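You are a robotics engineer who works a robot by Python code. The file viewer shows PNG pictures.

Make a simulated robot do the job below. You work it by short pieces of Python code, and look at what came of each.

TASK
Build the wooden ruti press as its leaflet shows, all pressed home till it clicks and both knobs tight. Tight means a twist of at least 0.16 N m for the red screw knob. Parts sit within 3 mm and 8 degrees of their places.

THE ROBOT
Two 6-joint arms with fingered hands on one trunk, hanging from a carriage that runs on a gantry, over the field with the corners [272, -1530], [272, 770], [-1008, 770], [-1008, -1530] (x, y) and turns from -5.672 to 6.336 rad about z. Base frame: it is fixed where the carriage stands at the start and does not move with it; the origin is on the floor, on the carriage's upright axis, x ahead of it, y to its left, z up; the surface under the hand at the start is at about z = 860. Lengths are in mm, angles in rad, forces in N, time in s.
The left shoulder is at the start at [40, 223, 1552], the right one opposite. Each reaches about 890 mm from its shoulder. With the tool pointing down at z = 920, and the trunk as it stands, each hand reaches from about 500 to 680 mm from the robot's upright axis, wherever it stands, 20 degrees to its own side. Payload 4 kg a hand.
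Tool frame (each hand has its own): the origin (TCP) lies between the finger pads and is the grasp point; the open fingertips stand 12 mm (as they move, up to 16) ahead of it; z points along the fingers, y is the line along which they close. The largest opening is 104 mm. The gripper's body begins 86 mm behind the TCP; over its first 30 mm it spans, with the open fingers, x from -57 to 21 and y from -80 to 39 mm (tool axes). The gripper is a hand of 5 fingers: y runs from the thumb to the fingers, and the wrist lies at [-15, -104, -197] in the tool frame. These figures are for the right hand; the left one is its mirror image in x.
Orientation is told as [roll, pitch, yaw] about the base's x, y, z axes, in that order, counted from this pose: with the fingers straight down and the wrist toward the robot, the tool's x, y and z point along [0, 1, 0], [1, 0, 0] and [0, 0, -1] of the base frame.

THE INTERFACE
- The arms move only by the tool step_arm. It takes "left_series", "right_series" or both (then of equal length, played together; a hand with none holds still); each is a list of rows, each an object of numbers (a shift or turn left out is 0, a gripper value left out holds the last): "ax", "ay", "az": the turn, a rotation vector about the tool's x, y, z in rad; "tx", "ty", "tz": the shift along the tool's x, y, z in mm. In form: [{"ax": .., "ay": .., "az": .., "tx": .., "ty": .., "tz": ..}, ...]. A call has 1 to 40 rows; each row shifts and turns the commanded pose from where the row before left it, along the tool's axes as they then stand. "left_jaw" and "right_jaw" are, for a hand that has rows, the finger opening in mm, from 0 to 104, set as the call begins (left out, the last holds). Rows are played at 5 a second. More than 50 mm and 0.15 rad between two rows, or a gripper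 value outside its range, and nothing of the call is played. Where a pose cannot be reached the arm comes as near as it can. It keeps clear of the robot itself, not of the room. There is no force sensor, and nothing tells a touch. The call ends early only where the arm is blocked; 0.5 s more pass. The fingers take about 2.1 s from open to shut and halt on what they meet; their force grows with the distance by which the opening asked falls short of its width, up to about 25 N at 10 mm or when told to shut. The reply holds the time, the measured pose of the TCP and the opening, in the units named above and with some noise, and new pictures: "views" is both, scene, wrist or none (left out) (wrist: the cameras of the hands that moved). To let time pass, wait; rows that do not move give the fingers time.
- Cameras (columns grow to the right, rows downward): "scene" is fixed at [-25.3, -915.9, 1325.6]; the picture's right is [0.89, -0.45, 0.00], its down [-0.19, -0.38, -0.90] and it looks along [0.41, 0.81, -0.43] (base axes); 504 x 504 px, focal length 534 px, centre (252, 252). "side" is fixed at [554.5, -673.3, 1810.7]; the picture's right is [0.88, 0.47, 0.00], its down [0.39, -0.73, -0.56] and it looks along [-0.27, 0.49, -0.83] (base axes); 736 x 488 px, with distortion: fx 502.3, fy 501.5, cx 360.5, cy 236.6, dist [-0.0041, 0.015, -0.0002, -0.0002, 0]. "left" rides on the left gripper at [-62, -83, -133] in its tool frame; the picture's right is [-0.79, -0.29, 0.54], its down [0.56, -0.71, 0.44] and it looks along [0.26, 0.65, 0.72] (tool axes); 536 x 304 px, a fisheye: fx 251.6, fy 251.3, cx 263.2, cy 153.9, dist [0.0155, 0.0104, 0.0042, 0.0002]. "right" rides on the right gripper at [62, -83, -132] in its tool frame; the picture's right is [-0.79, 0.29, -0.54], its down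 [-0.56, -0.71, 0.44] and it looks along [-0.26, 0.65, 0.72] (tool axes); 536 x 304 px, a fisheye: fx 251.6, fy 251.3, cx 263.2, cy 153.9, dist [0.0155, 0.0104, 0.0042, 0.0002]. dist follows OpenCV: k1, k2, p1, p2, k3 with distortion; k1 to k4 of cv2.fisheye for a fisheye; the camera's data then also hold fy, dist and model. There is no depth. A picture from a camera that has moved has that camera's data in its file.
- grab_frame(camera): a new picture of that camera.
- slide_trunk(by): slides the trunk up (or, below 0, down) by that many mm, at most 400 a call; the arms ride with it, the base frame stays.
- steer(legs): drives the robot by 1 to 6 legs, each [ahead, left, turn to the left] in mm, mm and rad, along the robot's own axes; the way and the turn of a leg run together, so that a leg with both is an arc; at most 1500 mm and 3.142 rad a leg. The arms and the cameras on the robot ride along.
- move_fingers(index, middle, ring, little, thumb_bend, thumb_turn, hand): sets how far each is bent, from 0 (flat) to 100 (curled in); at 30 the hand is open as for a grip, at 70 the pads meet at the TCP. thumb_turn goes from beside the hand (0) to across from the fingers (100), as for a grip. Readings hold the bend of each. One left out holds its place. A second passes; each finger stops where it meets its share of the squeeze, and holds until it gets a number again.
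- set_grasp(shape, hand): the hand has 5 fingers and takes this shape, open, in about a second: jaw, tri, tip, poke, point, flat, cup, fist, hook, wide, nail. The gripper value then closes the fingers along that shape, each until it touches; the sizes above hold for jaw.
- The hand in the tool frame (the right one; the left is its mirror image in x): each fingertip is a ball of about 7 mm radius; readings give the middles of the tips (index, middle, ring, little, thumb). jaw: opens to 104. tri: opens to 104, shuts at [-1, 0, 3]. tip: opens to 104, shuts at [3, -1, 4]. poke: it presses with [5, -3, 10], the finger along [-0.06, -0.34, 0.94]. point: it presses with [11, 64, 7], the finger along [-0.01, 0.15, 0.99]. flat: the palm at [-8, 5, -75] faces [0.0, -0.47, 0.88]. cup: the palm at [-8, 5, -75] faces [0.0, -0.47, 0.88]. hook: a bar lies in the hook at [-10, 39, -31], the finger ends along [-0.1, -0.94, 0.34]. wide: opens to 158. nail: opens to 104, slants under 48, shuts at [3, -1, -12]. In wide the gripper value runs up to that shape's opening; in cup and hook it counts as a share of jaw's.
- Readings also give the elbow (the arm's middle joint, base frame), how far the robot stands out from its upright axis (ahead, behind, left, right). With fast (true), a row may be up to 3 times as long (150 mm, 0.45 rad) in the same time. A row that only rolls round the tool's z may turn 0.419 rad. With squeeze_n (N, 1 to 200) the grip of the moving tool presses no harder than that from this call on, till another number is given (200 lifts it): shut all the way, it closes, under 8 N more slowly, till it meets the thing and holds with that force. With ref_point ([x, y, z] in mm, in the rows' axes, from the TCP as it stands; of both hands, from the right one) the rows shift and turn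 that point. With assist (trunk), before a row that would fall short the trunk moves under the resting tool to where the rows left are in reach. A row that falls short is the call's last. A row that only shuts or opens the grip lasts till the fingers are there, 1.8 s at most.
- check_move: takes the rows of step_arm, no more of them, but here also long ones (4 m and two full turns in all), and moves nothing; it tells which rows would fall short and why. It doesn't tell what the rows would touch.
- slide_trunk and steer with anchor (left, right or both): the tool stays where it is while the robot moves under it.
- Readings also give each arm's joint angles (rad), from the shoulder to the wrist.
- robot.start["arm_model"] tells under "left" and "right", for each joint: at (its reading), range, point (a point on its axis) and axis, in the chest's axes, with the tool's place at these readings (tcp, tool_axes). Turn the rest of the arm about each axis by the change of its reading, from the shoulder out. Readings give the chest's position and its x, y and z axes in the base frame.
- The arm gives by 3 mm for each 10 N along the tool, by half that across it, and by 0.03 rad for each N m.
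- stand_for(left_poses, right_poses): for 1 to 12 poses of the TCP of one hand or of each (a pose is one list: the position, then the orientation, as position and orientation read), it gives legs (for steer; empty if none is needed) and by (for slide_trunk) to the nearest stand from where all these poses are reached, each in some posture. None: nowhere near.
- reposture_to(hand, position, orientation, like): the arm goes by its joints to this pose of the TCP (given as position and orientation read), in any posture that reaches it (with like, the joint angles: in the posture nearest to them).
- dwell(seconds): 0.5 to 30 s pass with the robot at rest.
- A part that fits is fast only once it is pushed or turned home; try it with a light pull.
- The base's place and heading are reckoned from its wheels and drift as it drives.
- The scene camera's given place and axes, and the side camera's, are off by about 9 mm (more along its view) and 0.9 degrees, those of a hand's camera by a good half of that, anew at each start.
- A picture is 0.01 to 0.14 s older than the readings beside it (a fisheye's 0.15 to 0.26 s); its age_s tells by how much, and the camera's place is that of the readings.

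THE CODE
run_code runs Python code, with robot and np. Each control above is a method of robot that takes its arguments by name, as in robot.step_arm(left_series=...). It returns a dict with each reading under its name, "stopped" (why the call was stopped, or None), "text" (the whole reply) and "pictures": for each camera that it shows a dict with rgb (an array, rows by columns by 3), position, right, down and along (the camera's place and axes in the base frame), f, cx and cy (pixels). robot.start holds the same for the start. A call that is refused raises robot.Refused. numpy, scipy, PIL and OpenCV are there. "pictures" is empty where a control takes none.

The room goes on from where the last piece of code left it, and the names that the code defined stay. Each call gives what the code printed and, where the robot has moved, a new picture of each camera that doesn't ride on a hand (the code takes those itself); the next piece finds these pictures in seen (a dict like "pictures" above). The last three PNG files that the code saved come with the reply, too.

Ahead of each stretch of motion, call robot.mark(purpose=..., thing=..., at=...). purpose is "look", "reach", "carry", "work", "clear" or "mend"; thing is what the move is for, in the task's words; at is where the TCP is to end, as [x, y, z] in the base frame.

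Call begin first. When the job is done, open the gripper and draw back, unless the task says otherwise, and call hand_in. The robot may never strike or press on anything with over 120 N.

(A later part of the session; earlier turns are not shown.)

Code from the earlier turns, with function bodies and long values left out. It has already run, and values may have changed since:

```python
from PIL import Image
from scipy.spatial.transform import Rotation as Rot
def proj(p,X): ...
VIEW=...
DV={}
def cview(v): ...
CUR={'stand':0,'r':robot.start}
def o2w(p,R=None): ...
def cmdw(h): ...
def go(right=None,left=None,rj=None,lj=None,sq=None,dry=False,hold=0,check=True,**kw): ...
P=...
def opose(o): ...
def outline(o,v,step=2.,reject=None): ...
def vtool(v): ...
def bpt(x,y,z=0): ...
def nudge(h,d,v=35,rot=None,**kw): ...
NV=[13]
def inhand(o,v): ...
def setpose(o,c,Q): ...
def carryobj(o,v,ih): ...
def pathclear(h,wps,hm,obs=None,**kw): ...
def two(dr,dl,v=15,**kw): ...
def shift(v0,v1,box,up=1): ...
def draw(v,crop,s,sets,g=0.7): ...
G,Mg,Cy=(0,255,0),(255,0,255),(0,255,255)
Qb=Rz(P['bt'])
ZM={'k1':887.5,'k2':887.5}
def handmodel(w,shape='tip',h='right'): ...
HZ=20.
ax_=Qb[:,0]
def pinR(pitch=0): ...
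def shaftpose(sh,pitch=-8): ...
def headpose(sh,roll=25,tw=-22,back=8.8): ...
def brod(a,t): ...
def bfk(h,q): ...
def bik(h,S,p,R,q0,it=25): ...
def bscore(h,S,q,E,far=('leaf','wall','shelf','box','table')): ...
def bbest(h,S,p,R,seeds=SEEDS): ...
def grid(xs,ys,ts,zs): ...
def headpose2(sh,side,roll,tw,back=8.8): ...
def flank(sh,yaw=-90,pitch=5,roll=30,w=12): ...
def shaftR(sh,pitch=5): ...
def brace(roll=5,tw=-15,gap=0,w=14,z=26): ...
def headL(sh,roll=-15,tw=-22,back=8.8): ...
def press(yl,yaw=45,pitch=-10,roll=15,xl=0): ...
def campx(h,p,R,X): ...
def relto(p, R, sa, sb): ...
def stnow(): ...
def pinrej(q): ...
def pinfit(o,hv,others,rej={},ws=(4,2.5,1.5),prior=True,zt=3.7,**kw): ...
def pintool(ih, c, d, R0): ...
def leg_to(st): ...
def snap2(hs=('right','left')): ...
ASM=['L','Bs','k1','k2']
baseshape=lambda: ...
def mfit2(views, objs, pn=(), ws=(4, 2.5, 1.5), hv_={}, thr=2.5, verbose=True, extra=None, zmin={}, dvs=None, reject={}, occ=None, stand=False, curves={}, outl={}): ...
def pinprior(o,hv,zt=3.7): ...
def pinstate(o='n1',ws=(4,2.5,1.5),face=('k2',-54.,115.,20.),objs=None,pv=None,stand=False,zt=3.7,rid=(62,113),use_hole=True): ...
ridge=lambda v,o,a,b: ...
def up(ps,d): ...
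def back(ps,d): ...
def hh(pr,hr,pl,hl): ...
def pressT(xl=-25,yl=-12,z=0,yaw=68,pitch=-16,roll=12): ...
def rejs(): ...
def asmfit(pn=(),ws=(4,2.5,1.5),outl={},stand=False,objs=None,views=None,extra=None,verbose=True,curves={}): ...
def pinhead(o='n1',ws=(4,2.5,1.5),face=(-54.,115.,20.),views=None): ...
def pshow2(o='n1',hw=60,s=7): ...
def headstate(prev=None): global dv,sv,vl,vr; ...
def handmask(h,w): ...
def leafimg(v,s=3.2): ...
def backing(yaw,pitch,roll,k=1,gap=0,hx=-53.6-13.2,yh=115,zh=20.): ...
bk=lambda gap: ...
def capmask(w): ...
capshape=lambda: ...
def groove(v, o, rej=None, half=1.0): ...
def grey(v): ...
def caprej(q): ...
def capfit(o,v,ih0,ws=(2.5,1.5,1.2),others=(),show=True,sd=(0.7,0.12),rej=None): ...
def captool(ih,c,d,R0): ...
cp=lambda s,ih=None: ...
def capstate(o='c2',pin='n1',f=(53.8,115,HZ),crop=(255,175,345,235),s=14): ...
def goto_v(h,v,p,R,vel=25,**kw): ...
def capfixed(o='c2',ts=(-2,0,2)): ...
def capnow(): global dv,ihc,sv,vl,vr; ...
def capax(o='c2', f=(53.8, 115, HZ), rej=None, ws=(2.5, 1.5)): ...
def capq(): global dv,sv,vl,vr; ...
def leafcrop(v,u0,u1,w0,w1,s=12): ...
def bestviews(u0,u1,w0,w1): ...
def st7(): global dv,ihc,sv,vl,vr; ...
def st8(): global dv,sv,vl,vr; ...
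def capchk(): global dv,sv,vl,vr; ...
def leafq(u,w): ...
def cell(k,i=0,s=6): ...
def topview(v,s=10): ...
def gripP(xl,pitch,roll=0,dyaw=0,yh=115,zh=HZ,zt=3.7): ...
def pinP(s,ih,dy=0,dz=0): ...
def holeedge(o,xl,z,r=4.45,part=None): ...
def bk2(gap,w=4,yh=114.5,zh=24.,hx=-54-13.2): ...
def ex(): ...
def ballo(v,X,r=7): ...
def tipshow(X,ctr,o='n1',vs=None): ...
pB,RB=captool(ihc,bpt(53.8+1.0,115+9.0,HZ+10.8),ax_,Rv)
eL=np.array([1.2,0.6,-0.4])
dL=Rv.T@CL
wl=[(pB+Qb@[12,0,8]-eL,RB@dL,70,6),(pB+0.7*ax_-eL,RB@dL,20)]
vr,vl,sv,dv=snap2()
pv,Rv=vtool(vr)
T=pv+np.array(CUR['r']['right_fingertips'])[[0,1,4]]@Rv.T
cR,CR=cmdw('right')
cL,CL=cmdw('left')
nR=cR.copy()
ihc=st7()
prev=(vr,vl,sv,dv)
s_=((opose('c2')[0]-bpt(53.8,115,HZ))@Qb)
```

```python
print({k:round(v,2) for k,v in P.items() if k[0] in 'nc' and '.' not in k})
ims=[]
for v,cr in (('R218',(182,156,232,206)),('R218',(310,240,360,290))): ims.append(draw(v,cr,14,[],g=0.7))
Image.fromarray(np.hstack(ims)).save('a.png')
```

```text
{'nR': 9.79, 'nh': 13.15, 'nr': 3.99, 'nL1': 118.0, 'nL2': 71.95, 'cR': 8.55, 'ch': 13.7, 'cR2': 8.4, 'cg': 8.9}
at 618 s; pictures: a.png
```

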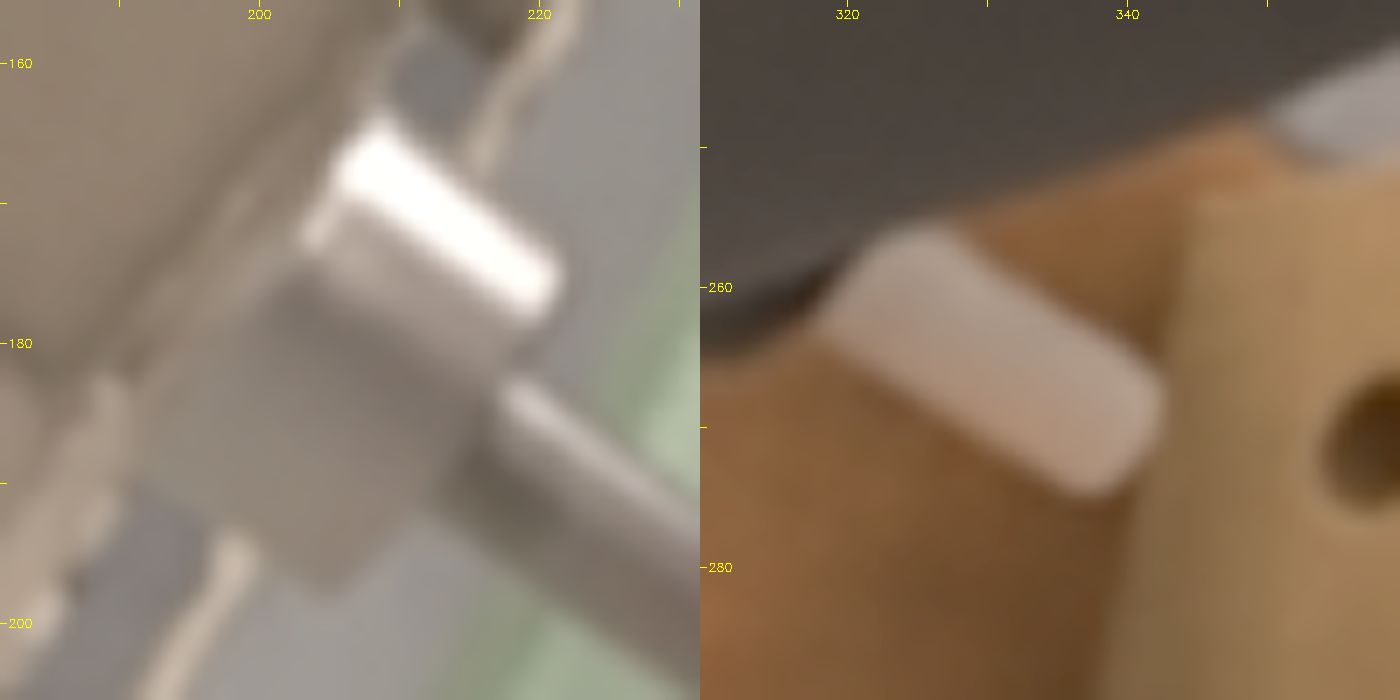

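```python
keepP=dict(P); keepDV={k:v.copy() for k,v in DV.items()}
def tcl(v):
    return VIEW[v]['p'].get('age_s',0)
out=[]
for n in range(181,NV[0]+1):
    v='L%d'%n
    if v not in VIEW or 212<n<222: continue
    P.update(keepP)
    try:
        mfit2([v],ASM,['k1.x','k2.x','L.x'],ws=(1.5,1.2),hv_={'left':v,'right':'R%d'%n},zmin=ZM,reject={v:handmask('left',14)},verbose=False)
        loc=lambda o:((opose(o)[0]-bpt(0,0,0))@Qb)[0]
        e=(vtool(v)[0]-o2w(*VIEW[v]['cmd'])[0])[0]; er=(o2w(*VIEW['R%d'%n]['tool'])[0]-o2w(*VIEW['R%d'%n]['cmd'])[0])[0]
        print(v,'k1 %.2f k2 %.2f lid %.2f  span %.2f | errL %.1f errR %.1f'%(loc('k1'),loc('k2'),loc('L'),loc('k1')-loc('k2'),e,er))
    except Exception as ex_: print(v,ex_)
P.update(keepP); DV.update(keepDV)
```

```text
L181 k1 43.61 k2 -45.37 lid 0.57  span 88.98 | errL -1.4 errR -0.9
L182 k1 43.45 k2 -45.60 lid 0.38  span 89.05 | errL -0.9 errR -0.7
L183 k1 43.91 k2 -45.13 lid 1.15  span 89.04 | errL 0.5 errR -1.9
L184 k1 43.67 k2 -45.43 lid 0.63  span 89.10 | errL -1.1 errR -0.6
L185 k1 43.76 k2 -45.42 lid 0.54  span 89.18 | errL 5.1 errR -4.1
L186 k1 43.37 k2 -45.54 lid 0.33  span 88.91 | errL -2.5 errR -1.7
L187 k1 43.83 k2 -45.36 lid 0.39  span 89.18 | errL -2.0 errR -1.7
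L188 k1 44.07 k2 -45.18 lid 0.58  span 89.24 | errL -1.8 errR -1.7
L189 k1 44.18 k2 -45.27 lid 0.44  span 89.45 | errL -1.4 errR -1.6
L190 k1 43.52 k2 -45.29 lid 0.81  span 88.81 | errL 6.3 errR -8.5
L191 k1 43.61 k2 -45.38 lid 0.64  span 88.99 | errL -0.3 errR -0.0
L192 k1 43.51 k2 -45.49 lid 0.34  span 89.00 | errL -0.9 errR -0.2
L193 k1 43.44 k2 -45.47 lid 0.35  span 88.91 | errL -2.7 errR -0.2
L194 k1 43.54 k2 -45.39 lid 0.48  span 88.94 | errL -0.4 errR 1.4
L195 k1 42.53 k2 -46.00 lid -0.28  span 88.52 | errL -1.7 errR -1.5
L196 k1 42.39 k2 -45.97 lid -0.32  span 88.36 | errL 7.2 errR -12.2
L197 k1 43.57 k2 -45.30 lid 0.51  span 88.88 | errL -1.5 errR 0.5
L198 k1 43.21 k2 -45.65 lid 0.13  span 88.86 | errL -0.7 errR 0.5
L199 k1 44.38 k2 -44.64 lid 1.32  span 89.02 | errL 0.2 errR -1.5
L200 k1 44.36 k2 -44.69 lid 1.29  span 89.05 | errL 0.3 errR -1.3
L201 k1 43.86 k2 -45.13 lid 0.72  span 88.99 | errL -0.4 errR -1.9
L202 k1 43.85 k2 -44.94 lid 0.90  span 88.79 | errL 4.6 errR -7.6
L203 k1 44.38 k2 -44.52 lid 1.36  span 88.89 | errL 0.7 errR -1.6
L204 k1 44.00 k2 -45.22 lid 0.53  span 89.22 | errL -1.4 errR -0.4
L205 k1 44.81 k2 -44.23 lid 1.49  span 89.04 | errL 10.2 errR -11.5
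L206 k1 44.57 k2 -44.45 lid 1.30  span 89.02 | errL 9.6 errR -7.3
L207 k1 44.39 k2 -44.58 lid 1.14  span 88.97 | errL 9.3 errR -5.8
L208 k1 44.26 k2 -44.95 lid 0.75  span 89.21 | errL 2.3 errR 0.4
L209 k1 42.89 k2 -45.88 lid -0.26  span 88.76 | errL -1.2 errR 0.1
L210 k1 43.17 k2 -45.64 lid 0.01  span 88.81 | errL -1.3 errR -1.3
L211 k1 43.70 k2 -45.46 lid 0.15  span 89.16 | errL -2.1 errR -1.1
L212 k1 43.44 k2 -45.40 lid 0.10  span 88.84 | errL -2.1 errR -0.4
L222 k1 45.20 k2 -44.42 lid 1.20  span 89.62 | errL 0.1 errR 0.2
L223 k1 44.06 k2 -45.17 lid 0.49  span 89.22 | errL -1.4 errR 0.4
L224 k1 43.71 k2 -45.26 lid 0.14  span 88.97 | errL 5.4 errR -8.3
L225 k1 44.64 k2 -44.69 lid 0.73  span 89.33 | errL -0.7 errR -0.4
L226 k1 43.90 k2 -45.25 lid 0.37  span 89.15 | errL -1.1 errR -0.9
at 618 s; pictures: none, as the robot has not moved
```

```python
a0=np.array([0.72,0.22,-0.66]); a0/=np.linalg.norm(a0); ih0=(np.array([-2.6,-1.5,3.4])-8.8*a0,Rot.align_vectors([a0],[ihc[1][:,2]])[0].as_matrix()@ihc[1])
ihc=capfit('c2',vl,ih0,ws=(3,2,1.5,1.2)); capstate()
pv,Rv=vtool(vl); cL,CL=cmdw('left'); cR,CR=cmdw('right')
p,R=captool(ihc,bpt(53.8+14,115.2,HZ-0.5),ax_,Rv); print(p-pv,np.degrees(Rot.from_matrix(R@Rv.T).as_rotvec()))
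robot.mark(purpose='mend',thing='red cap',at=[float(x) for x in p])
go(left=[(cL+10.5*ax_,CL,25,2),(cL+(p-pv)+0.8*ax_,R@Rv.T@CL,20)],right=[(nR-0.5*ax_,CR,6)])
prev=(vr,vl,sv,dv); ih2=st7(); capfixed()
```

```text
cap centre in tool [-2.09 -1.41  3.41] axis [ 0.655  0.221 -0.722] turn deg [-1.2 -5. ] sd [0.28 0.54 0.43] [1.6 1.3]
cap mouth [5.46 3.76 2.99] axis [0.997 0.032 0.067]
pin tip [10.2 -0.  -0.4]
[ 8.667 -3.879 -4.361] [-0.044  3.859 -1.863]
r t=619.2 pos [325.7 140.1 906.7] err [-0.5 -0.8  0.7] roterr [ 0.04  0.07 -0.04] w 3.1 chest 1579
l t=619.2 pos [492.7 146.8 910.3] err [ 1.5 -1.1  2.1] roterr [-0.2  -0.24  0.14] w 10.9 chest 1579
tips [[22.6, -12.1, 5.1], [20.2, 13.6, -3.0]] errL [-0.5 -0.5  0.3] errR [ 0.5  1.9 -1.1]
cap centre in tool [-3.01 -1.45  4.16] axis [ 0.723  0.26  -0.641] turn deg [3.7 5.3] sd [0.25 0.52 0.4 ] [1.2 1.1]
cap mouth [13.25  1.1   1.43] axis [ 0.994 -0.06  -0.09 ]
pin tip [10.2 -0.  -0.4]
scene shift [ 0.05  0.02  1.01 -0.09] side [ 0.07  0.02  1.01 -0.1 ]
at 619 s; pictures: scene, side, c.png, b.png, a.png
```

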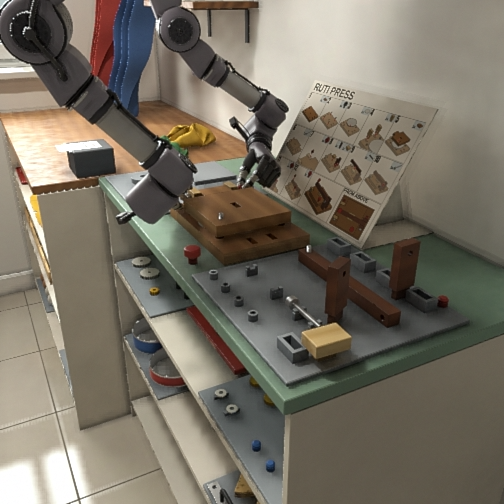

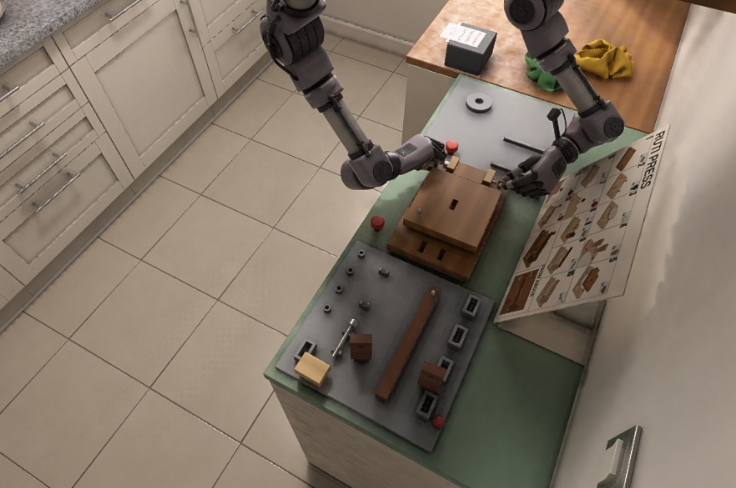

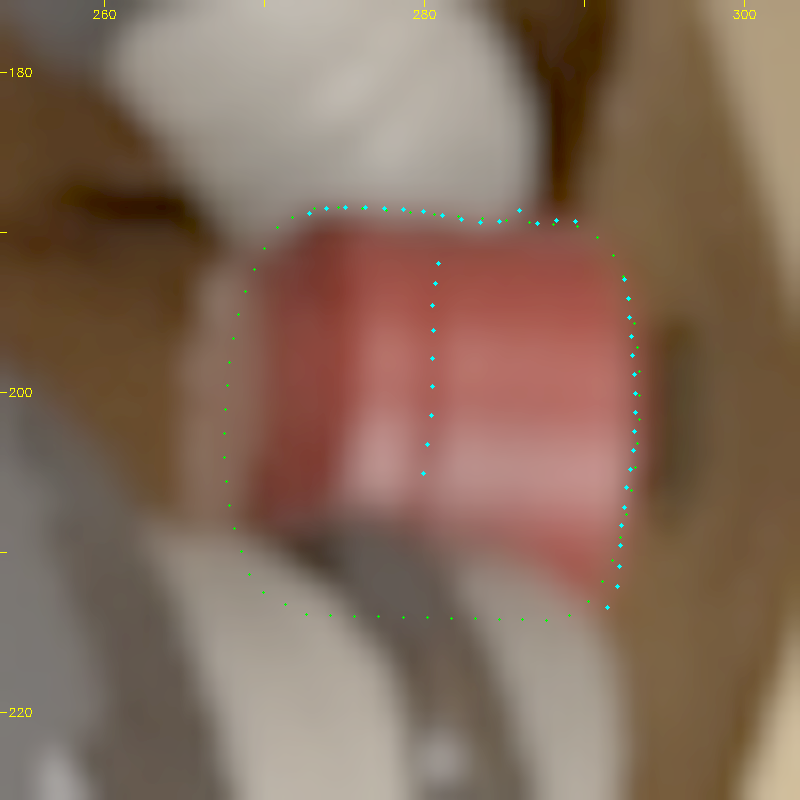

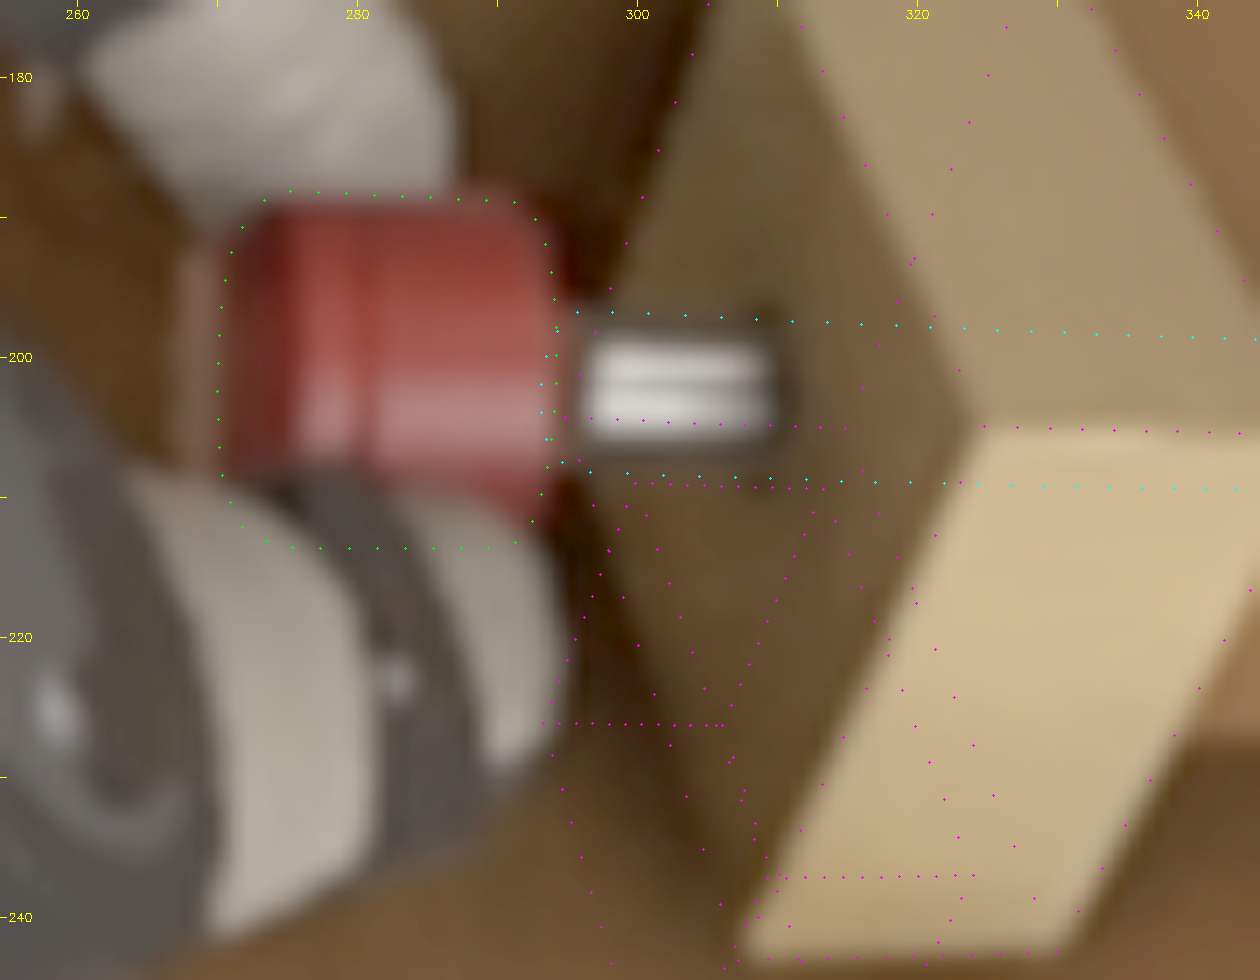

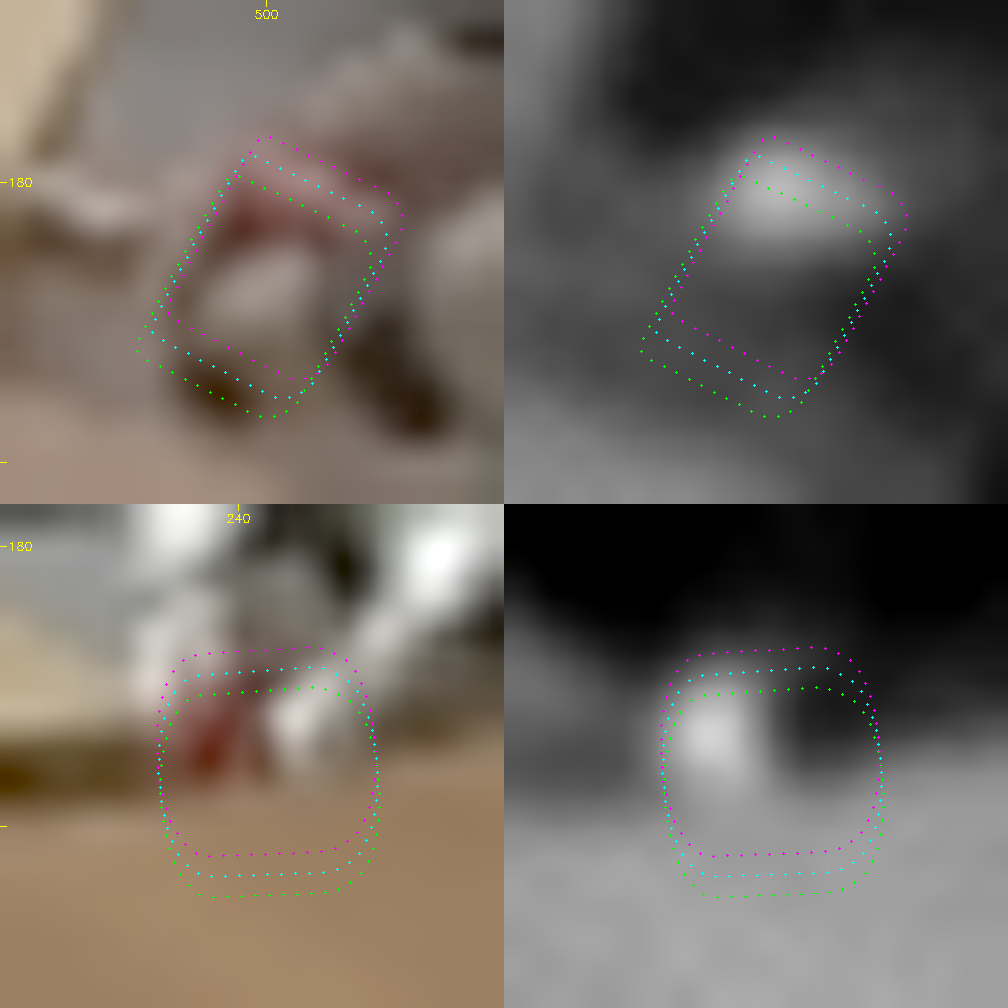

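```python
c,Q=opose('c2'); ray=cview(vl)['position']-c; ray/=np.linalg.norm(ray); setpose('c2',c+0.4*ray,Q); ihc=inhand('c2',vl)
pv,Rv=vtool(vl); cL,CL=cmdw('left')
p,R=captool(ihc,bpt(53.8+13,115.2,HZ-0.7),ax_,Rv); print(p-pv,np.degrees(Rot.from_matrix(R@Rv.T).as_rotvec()))
go(left=[(cL+(p-pv),R@Rv.T@CL,10)])
prev=(vr,vl,sv,dv); ih2=st7()
s_=((opose('c2')[0]-bpt(53.8,115,HZ))@Qb)
```

```text
[-0.362 -0.351 -1.129] [ 0.059 -5.152  3.44 ]
l t=619.9 pos [491.7 144.7 908.8] err [ 0.8 -2.8  1.7] roterr [ 0.05 -0.21  0.2 ] w 11.0 chest 1579
tips [[21.8, -11.8, 3.9], [21.6, 14.1, -5.4]] errL [-1.5 -0.   0.3] errR [ 0.3  2.  -1. ]
cap centre in tool [-2.96 -1.48  4.14] axis [ 0.736  0.244 -0.631] turn deg [-0.7  1.1] sd [0.21 0.52 0.42] [1.2 1.2]
cap mouth [11.9   0.39 -0.67] axis [ 1.     0.008 -0.029]
pin tip [10.2 -0.  -0.4]
scene shift [0.03 0.04 0.98 1.22] side [ 0.02  0.01  1.   -0.08]
at 620 s; pictures: scene, side, b.png, a.png
```

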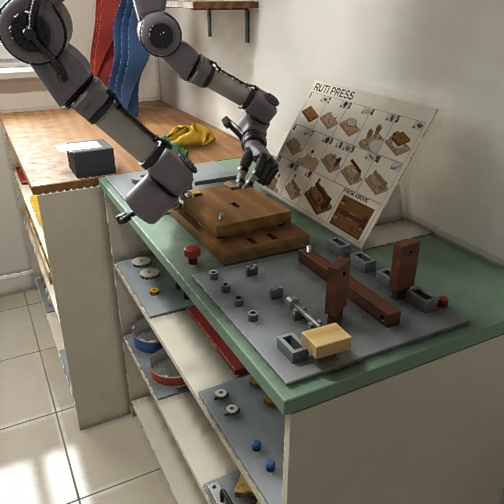

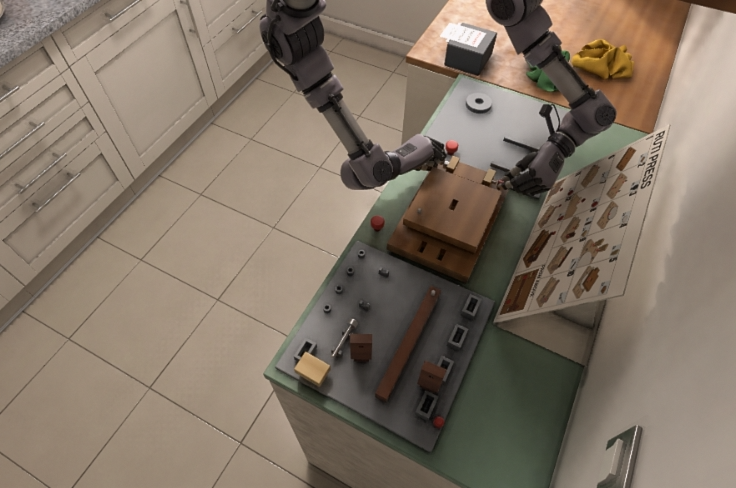

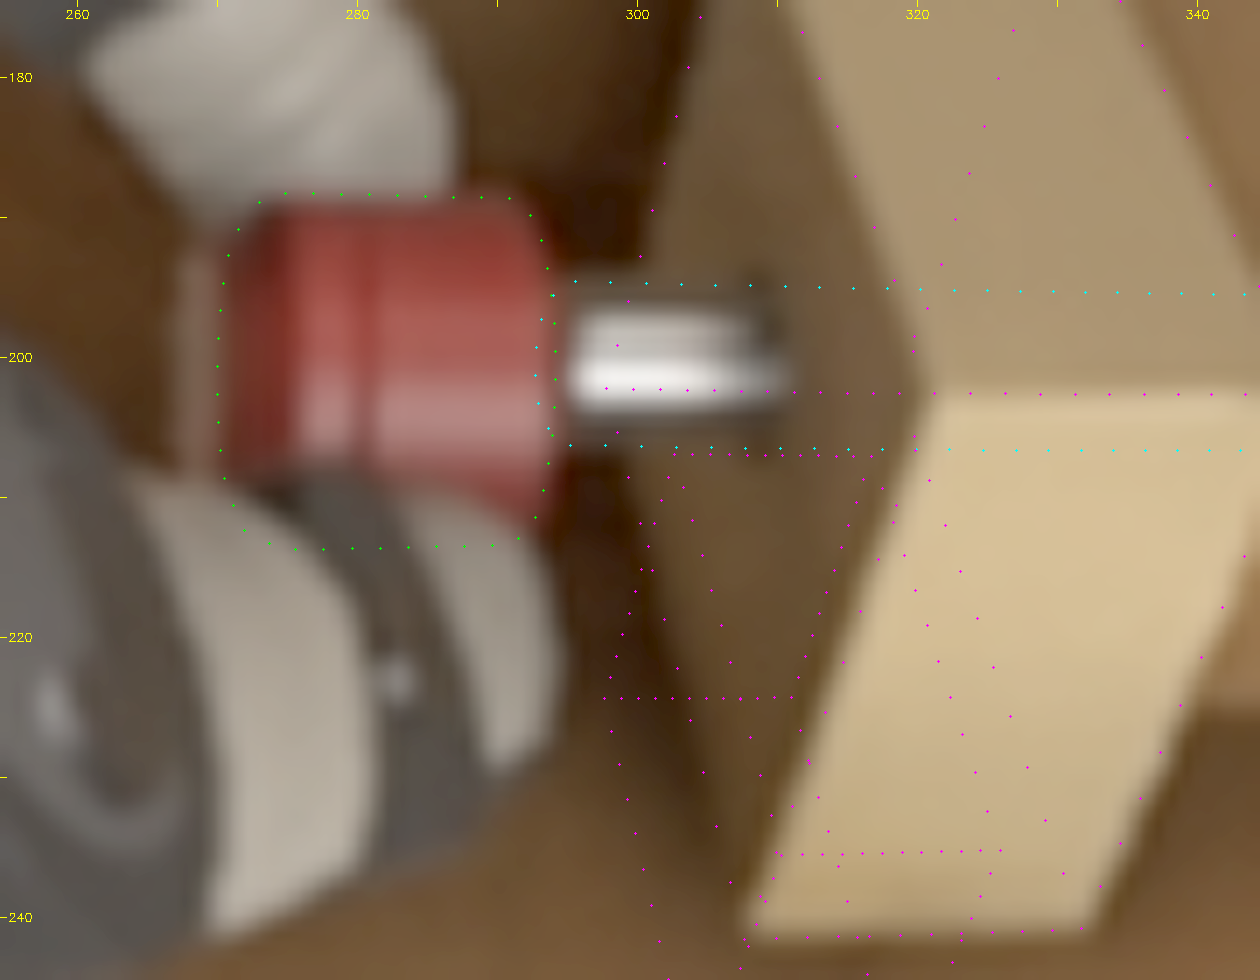

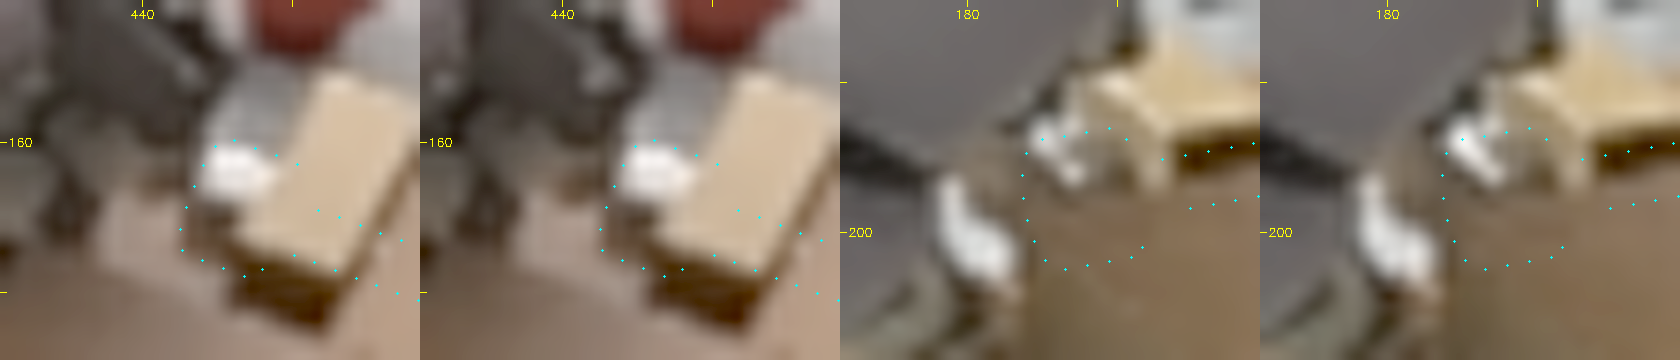

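```python
ihc=ih2; cL,CL=cmdw('left'); pv,Rv=vtool(vl)
robot.mark(purpose='work',thing='red cap',at=[float(x) for x in cL-8.5*ax_])
go(left=[(cL+Qb@[-8.8,-0.2,0.2],CL,11)])
setpose('c2',bpt(53.8+3.5,115,HZ-0.4),opose('c2')[1]); st8()
cL,CL=cmdw('left'); eL=vtool(vl)[0]-cL; print(eL)
```

```text
l t=621.2 pos [484.3 145.4 908.1] err [ 2.2 -1.8  0.8] roterr [-0.04 -0.12  0.06] w 12.3 chest 1579
tips [[15.8, -12.7, 3.6], [13.7, 12.4, -5.8]] errL [ 1.3 -0.7 -0.1] tool [19.9 -0.4 -0.1] errR [ 1.   1.9 -0.9]
cap mouth [ 6.13  0.08 -0.46]
cap mouth [ 6.13  0.08 -0.46] axis [ 1.    -0.     0.001]
pin tip [10.2 -0.  -0.4]
[ 1.307 -0.725 -0.125]
at 621 s; pictures: scene, side, b.png
```

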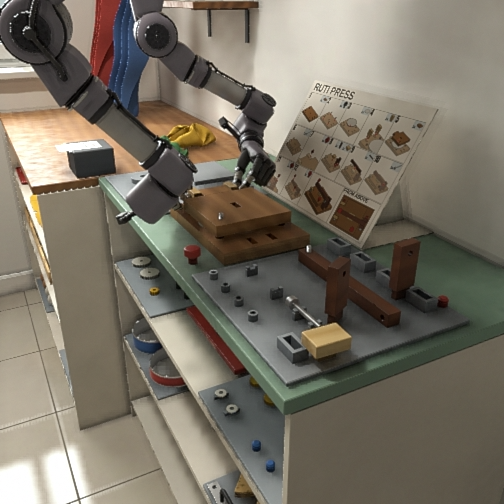

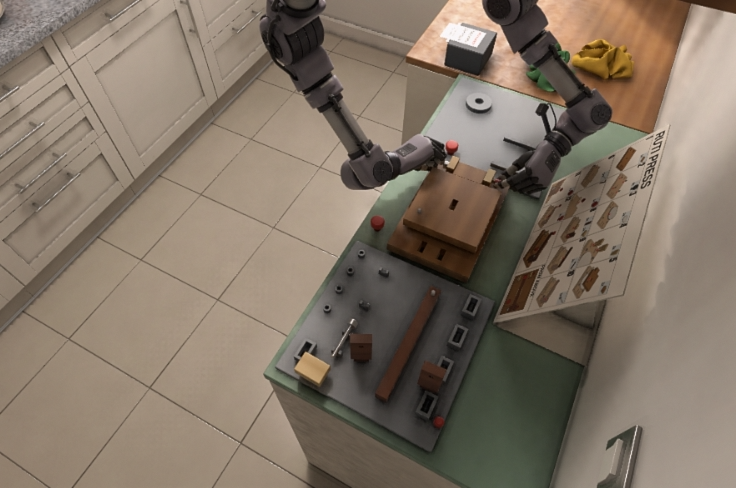

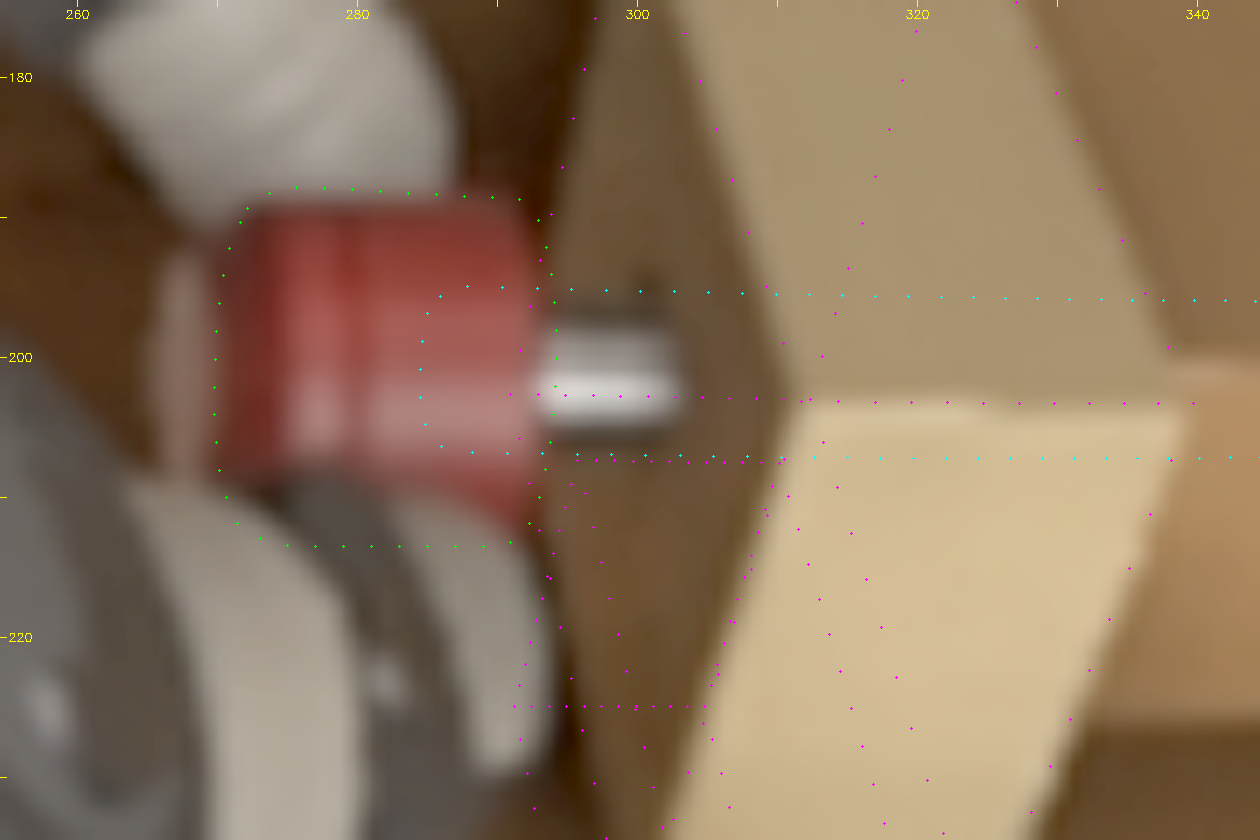

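```python
nudge('left',-3.2*ax_,v=8)
setpose('c2',bpt(53.8+3.7,115,HZ-0.4),opose('c2')[1]); st8()
```

```text
l t=622.2 pos [481.5 147.  909.6] err [ 2.6 -0.1  2.3] roterr [-0.04 -0.12  0.06] w 12.4 chest 1579
tips [[11.8, -12.9, 3.5], [9.6, 12.2, -5.9]] errL [ 0.5 -0.9 -0.2] tool [15.9 -0.5 -0.2] errR [ 0.8  1.8 -0.9]
cap mouth [ 2.82  0.12 -0.6 ]
cap mouth [ 2.82  0.12 -0.6 ] axis [ 1.    -0.     0.001]
pin tip [10.2 -0.  -0.4]
at 622 s; pictures: scene, side, b.png
```

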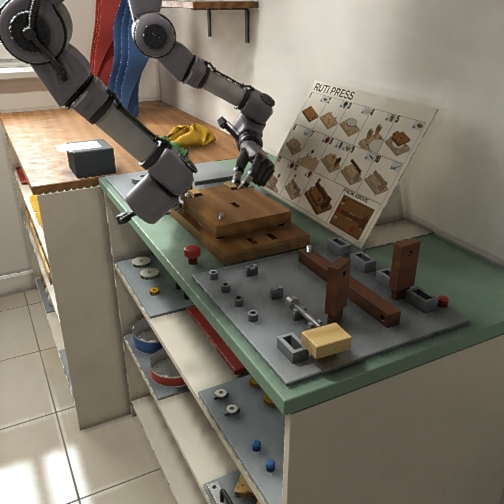

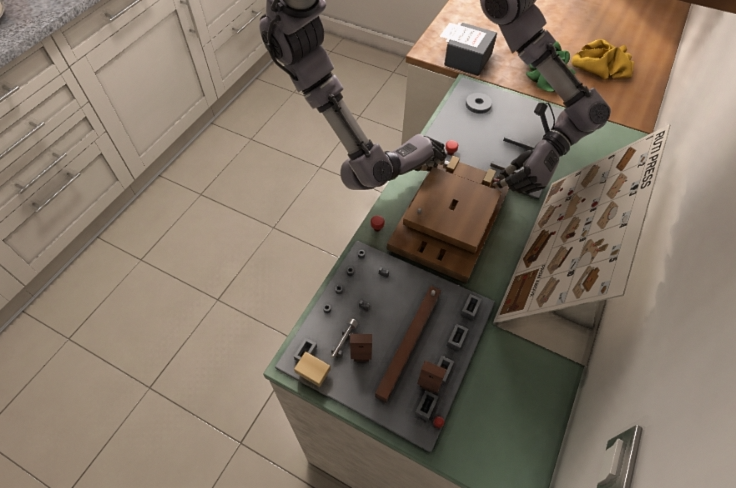

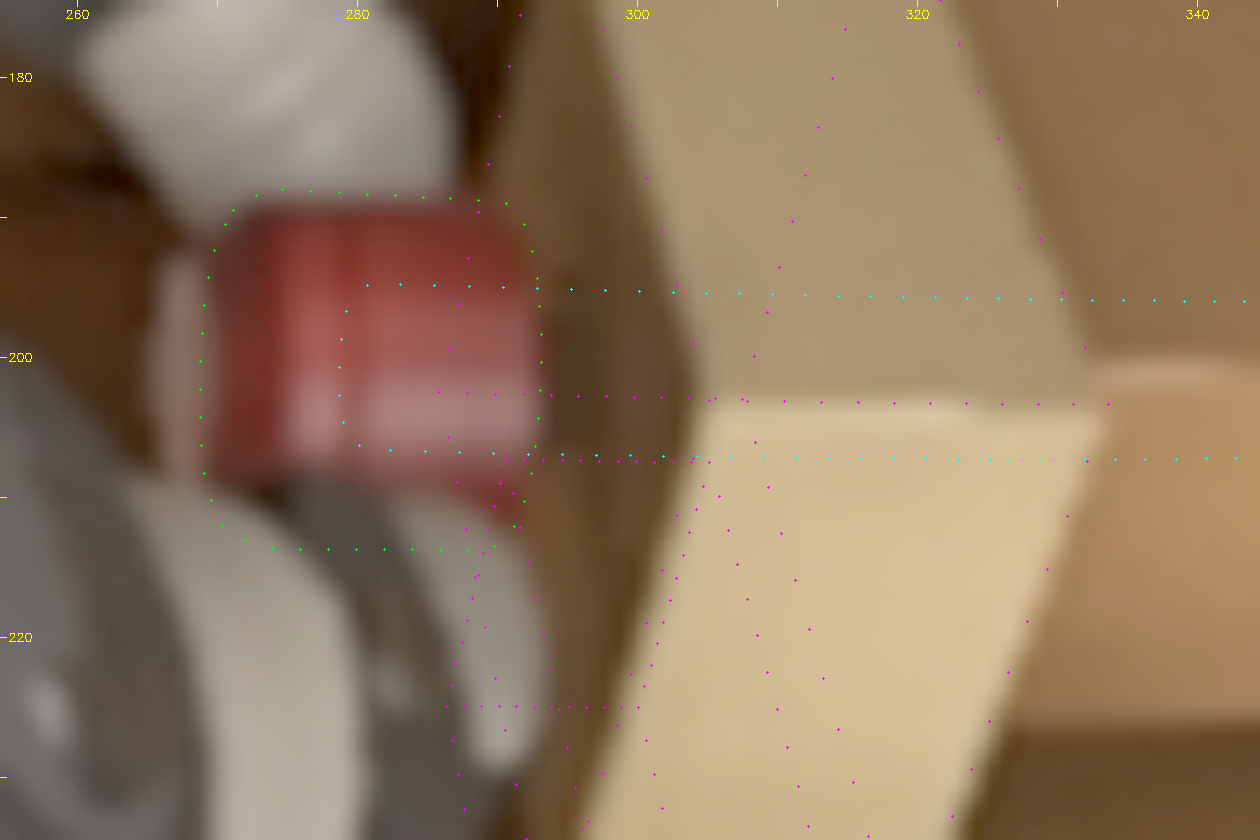

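```python
cL,CL=cmdw('left'); pv,Rv=vtool(vl); eL=np.array([0.0,-0.8,-0.2])
go(left=[(cL+0.3*ax_,CL,5)],lj=24,sq=200,hold=1)
pidx=bpt(53.8+28,115.3,HZ-0.3)-Rv@np.array([-6.4,9.6,4.8])
go(left=[(cL+17*ax_,CL,45)])
go(left=[(pidx-eL,CL,20)],lj=6)
vr,vl,sv,dv=snap2(); asmfit(verbose=False)
pv,Rv=vtool(vl); T=pv+np.array(CUR['r']['left_fingertips'])[[0,4]]@Rv.T; print('tips',((T-bpt(53.8,115,HZ))@Qb).round(1).tolist(),'errL',(pv-cmdw('left')[0]).round(1))
u=proj(cview(vl),opose('c2')[0]); x=capax(rej=lambda q:q[0]<u[0]-17)
Image.fromarray(draw(vl,(220,150,360,240),9,[(outline('c2',vl,step=2)()[0],G),(T,Mg)],g=0.6)).save('a.png')
```

```text
l t=623.7 pos [482.  146.8 909.7] err [ 2.8 -0.4  2.4] roterr [-0.04 -0.12  0.06] w 23.2 chest 1579
l t=625.1 pos [496.9 145.2 908. ] err [ 1.  -2.2  0.7] roterr [-0.04 -0.12  0.06] w 24.0 chest 1579
l t=626.9 pos [496.8 157.5 904.4] err [ 0.2 -1.5  0.7] roterr [-0.04 -0.12  0.06] w 4.5 chest 1579
tips [[27.9, 1.5, -0.4], [27.5, 20.8, -8.8]] errL [-1.1 -0.6 -0.7]
cap mouth [ 3.07  0.29 -0.7 ]
at 633 s; pictures: scene, side, a.png
```

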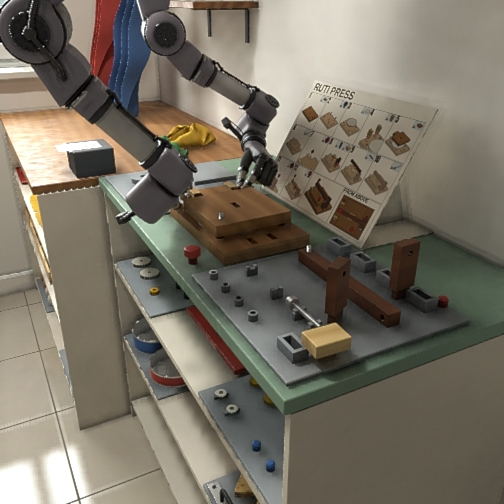

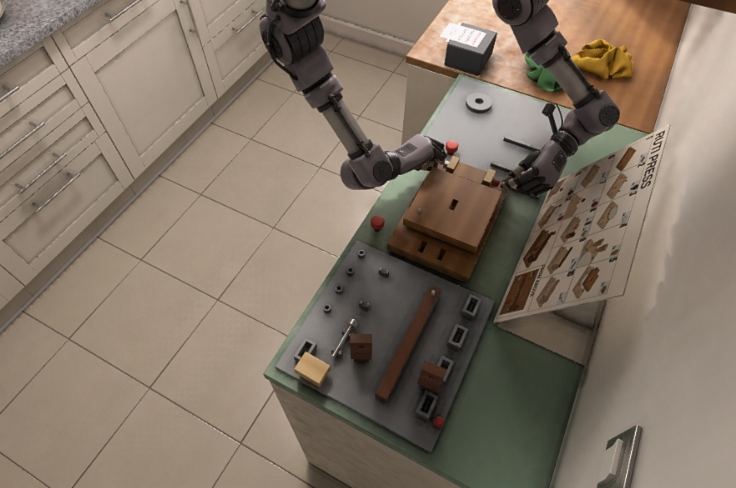

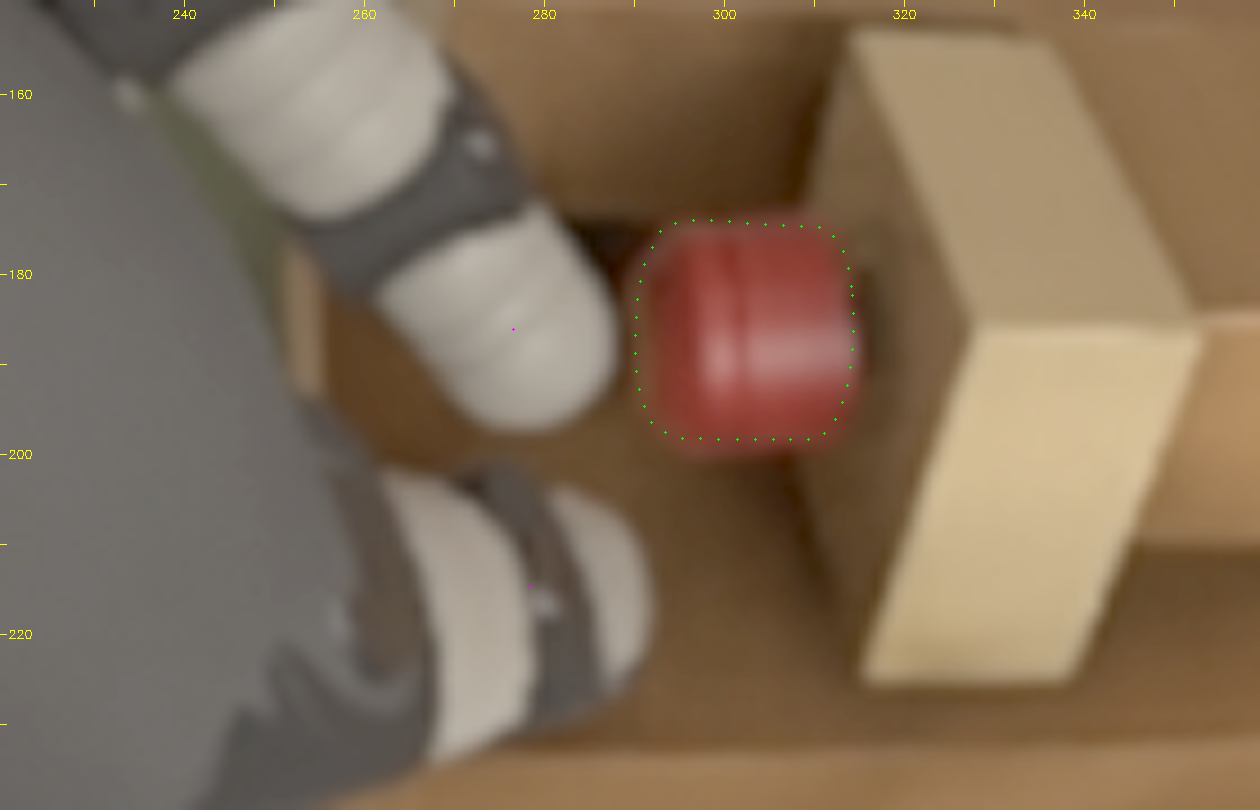

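```python
n0L=cmdw('left'); n0R=cmdw('right'); prev=(vr,vl,sv,dv)
go(left=[(n0L[0]+Qb@[-5.5,-1.3,0.2],n0L[1],12,1),(n0L[0]+Qb@[-14.5,-1.3,0.2],n0L[1],12)],right=[(n0R[0]+Qb@[0,-1.5,-1],n0R[1],4,0.2),(n0R[0]+Qb@[9,-1.5,-1],n0R[1],12)],hold=1)
setpose('c2',bpt(53.8+2,115,HZ-0.4),opose('c2')[1]); capchk()
pv,Rv=vtool(vr); T=pv+np.array(CUR['r']['right_fingertips'])[[0,1,4]]@Rv.T; print(((T-bpt(0,115,HZ))@Qb).round(1)); tipshow(T,T[1])
```

```text
r t=638.8 pos [326.7 139.9 906.7] err [-8.5  0.4  1.7] roterr [0.06 0.39 0.61] w 4.7 chest 1579
l t=638.8 pos [493.2 156.4 906. ] err [11.2 -1.1  2.1] roterr [ 0.08 -0.72  0.73] w 8.0 chest 1579
tips [[24.1, -0.3, 1.2], [23.5, 20.1, -6.8]] errL [9.5 0.2 1.1] errR [-7.3  3.6 -0.2] [-10.3, 6.5, 1.9]
cap mouth [ 1.88  0.02 -0.48]
cap mouth [ 1.88  0.02 -0.48] axis [ 1.    -0.     0.001]
pin tip [10.2 -0.  -0.4]
scene shift [0.05 0.05 0.99 1.  ] side [ 0.03  0.02  1.   -0.05]
[[-82.6  10.   -1.2]
 [-71.1  -0.8   3.5]
 [-81.9  -8.7 -11. ]]
at 639 s; pictures: scene, side, b.png, a.png
```

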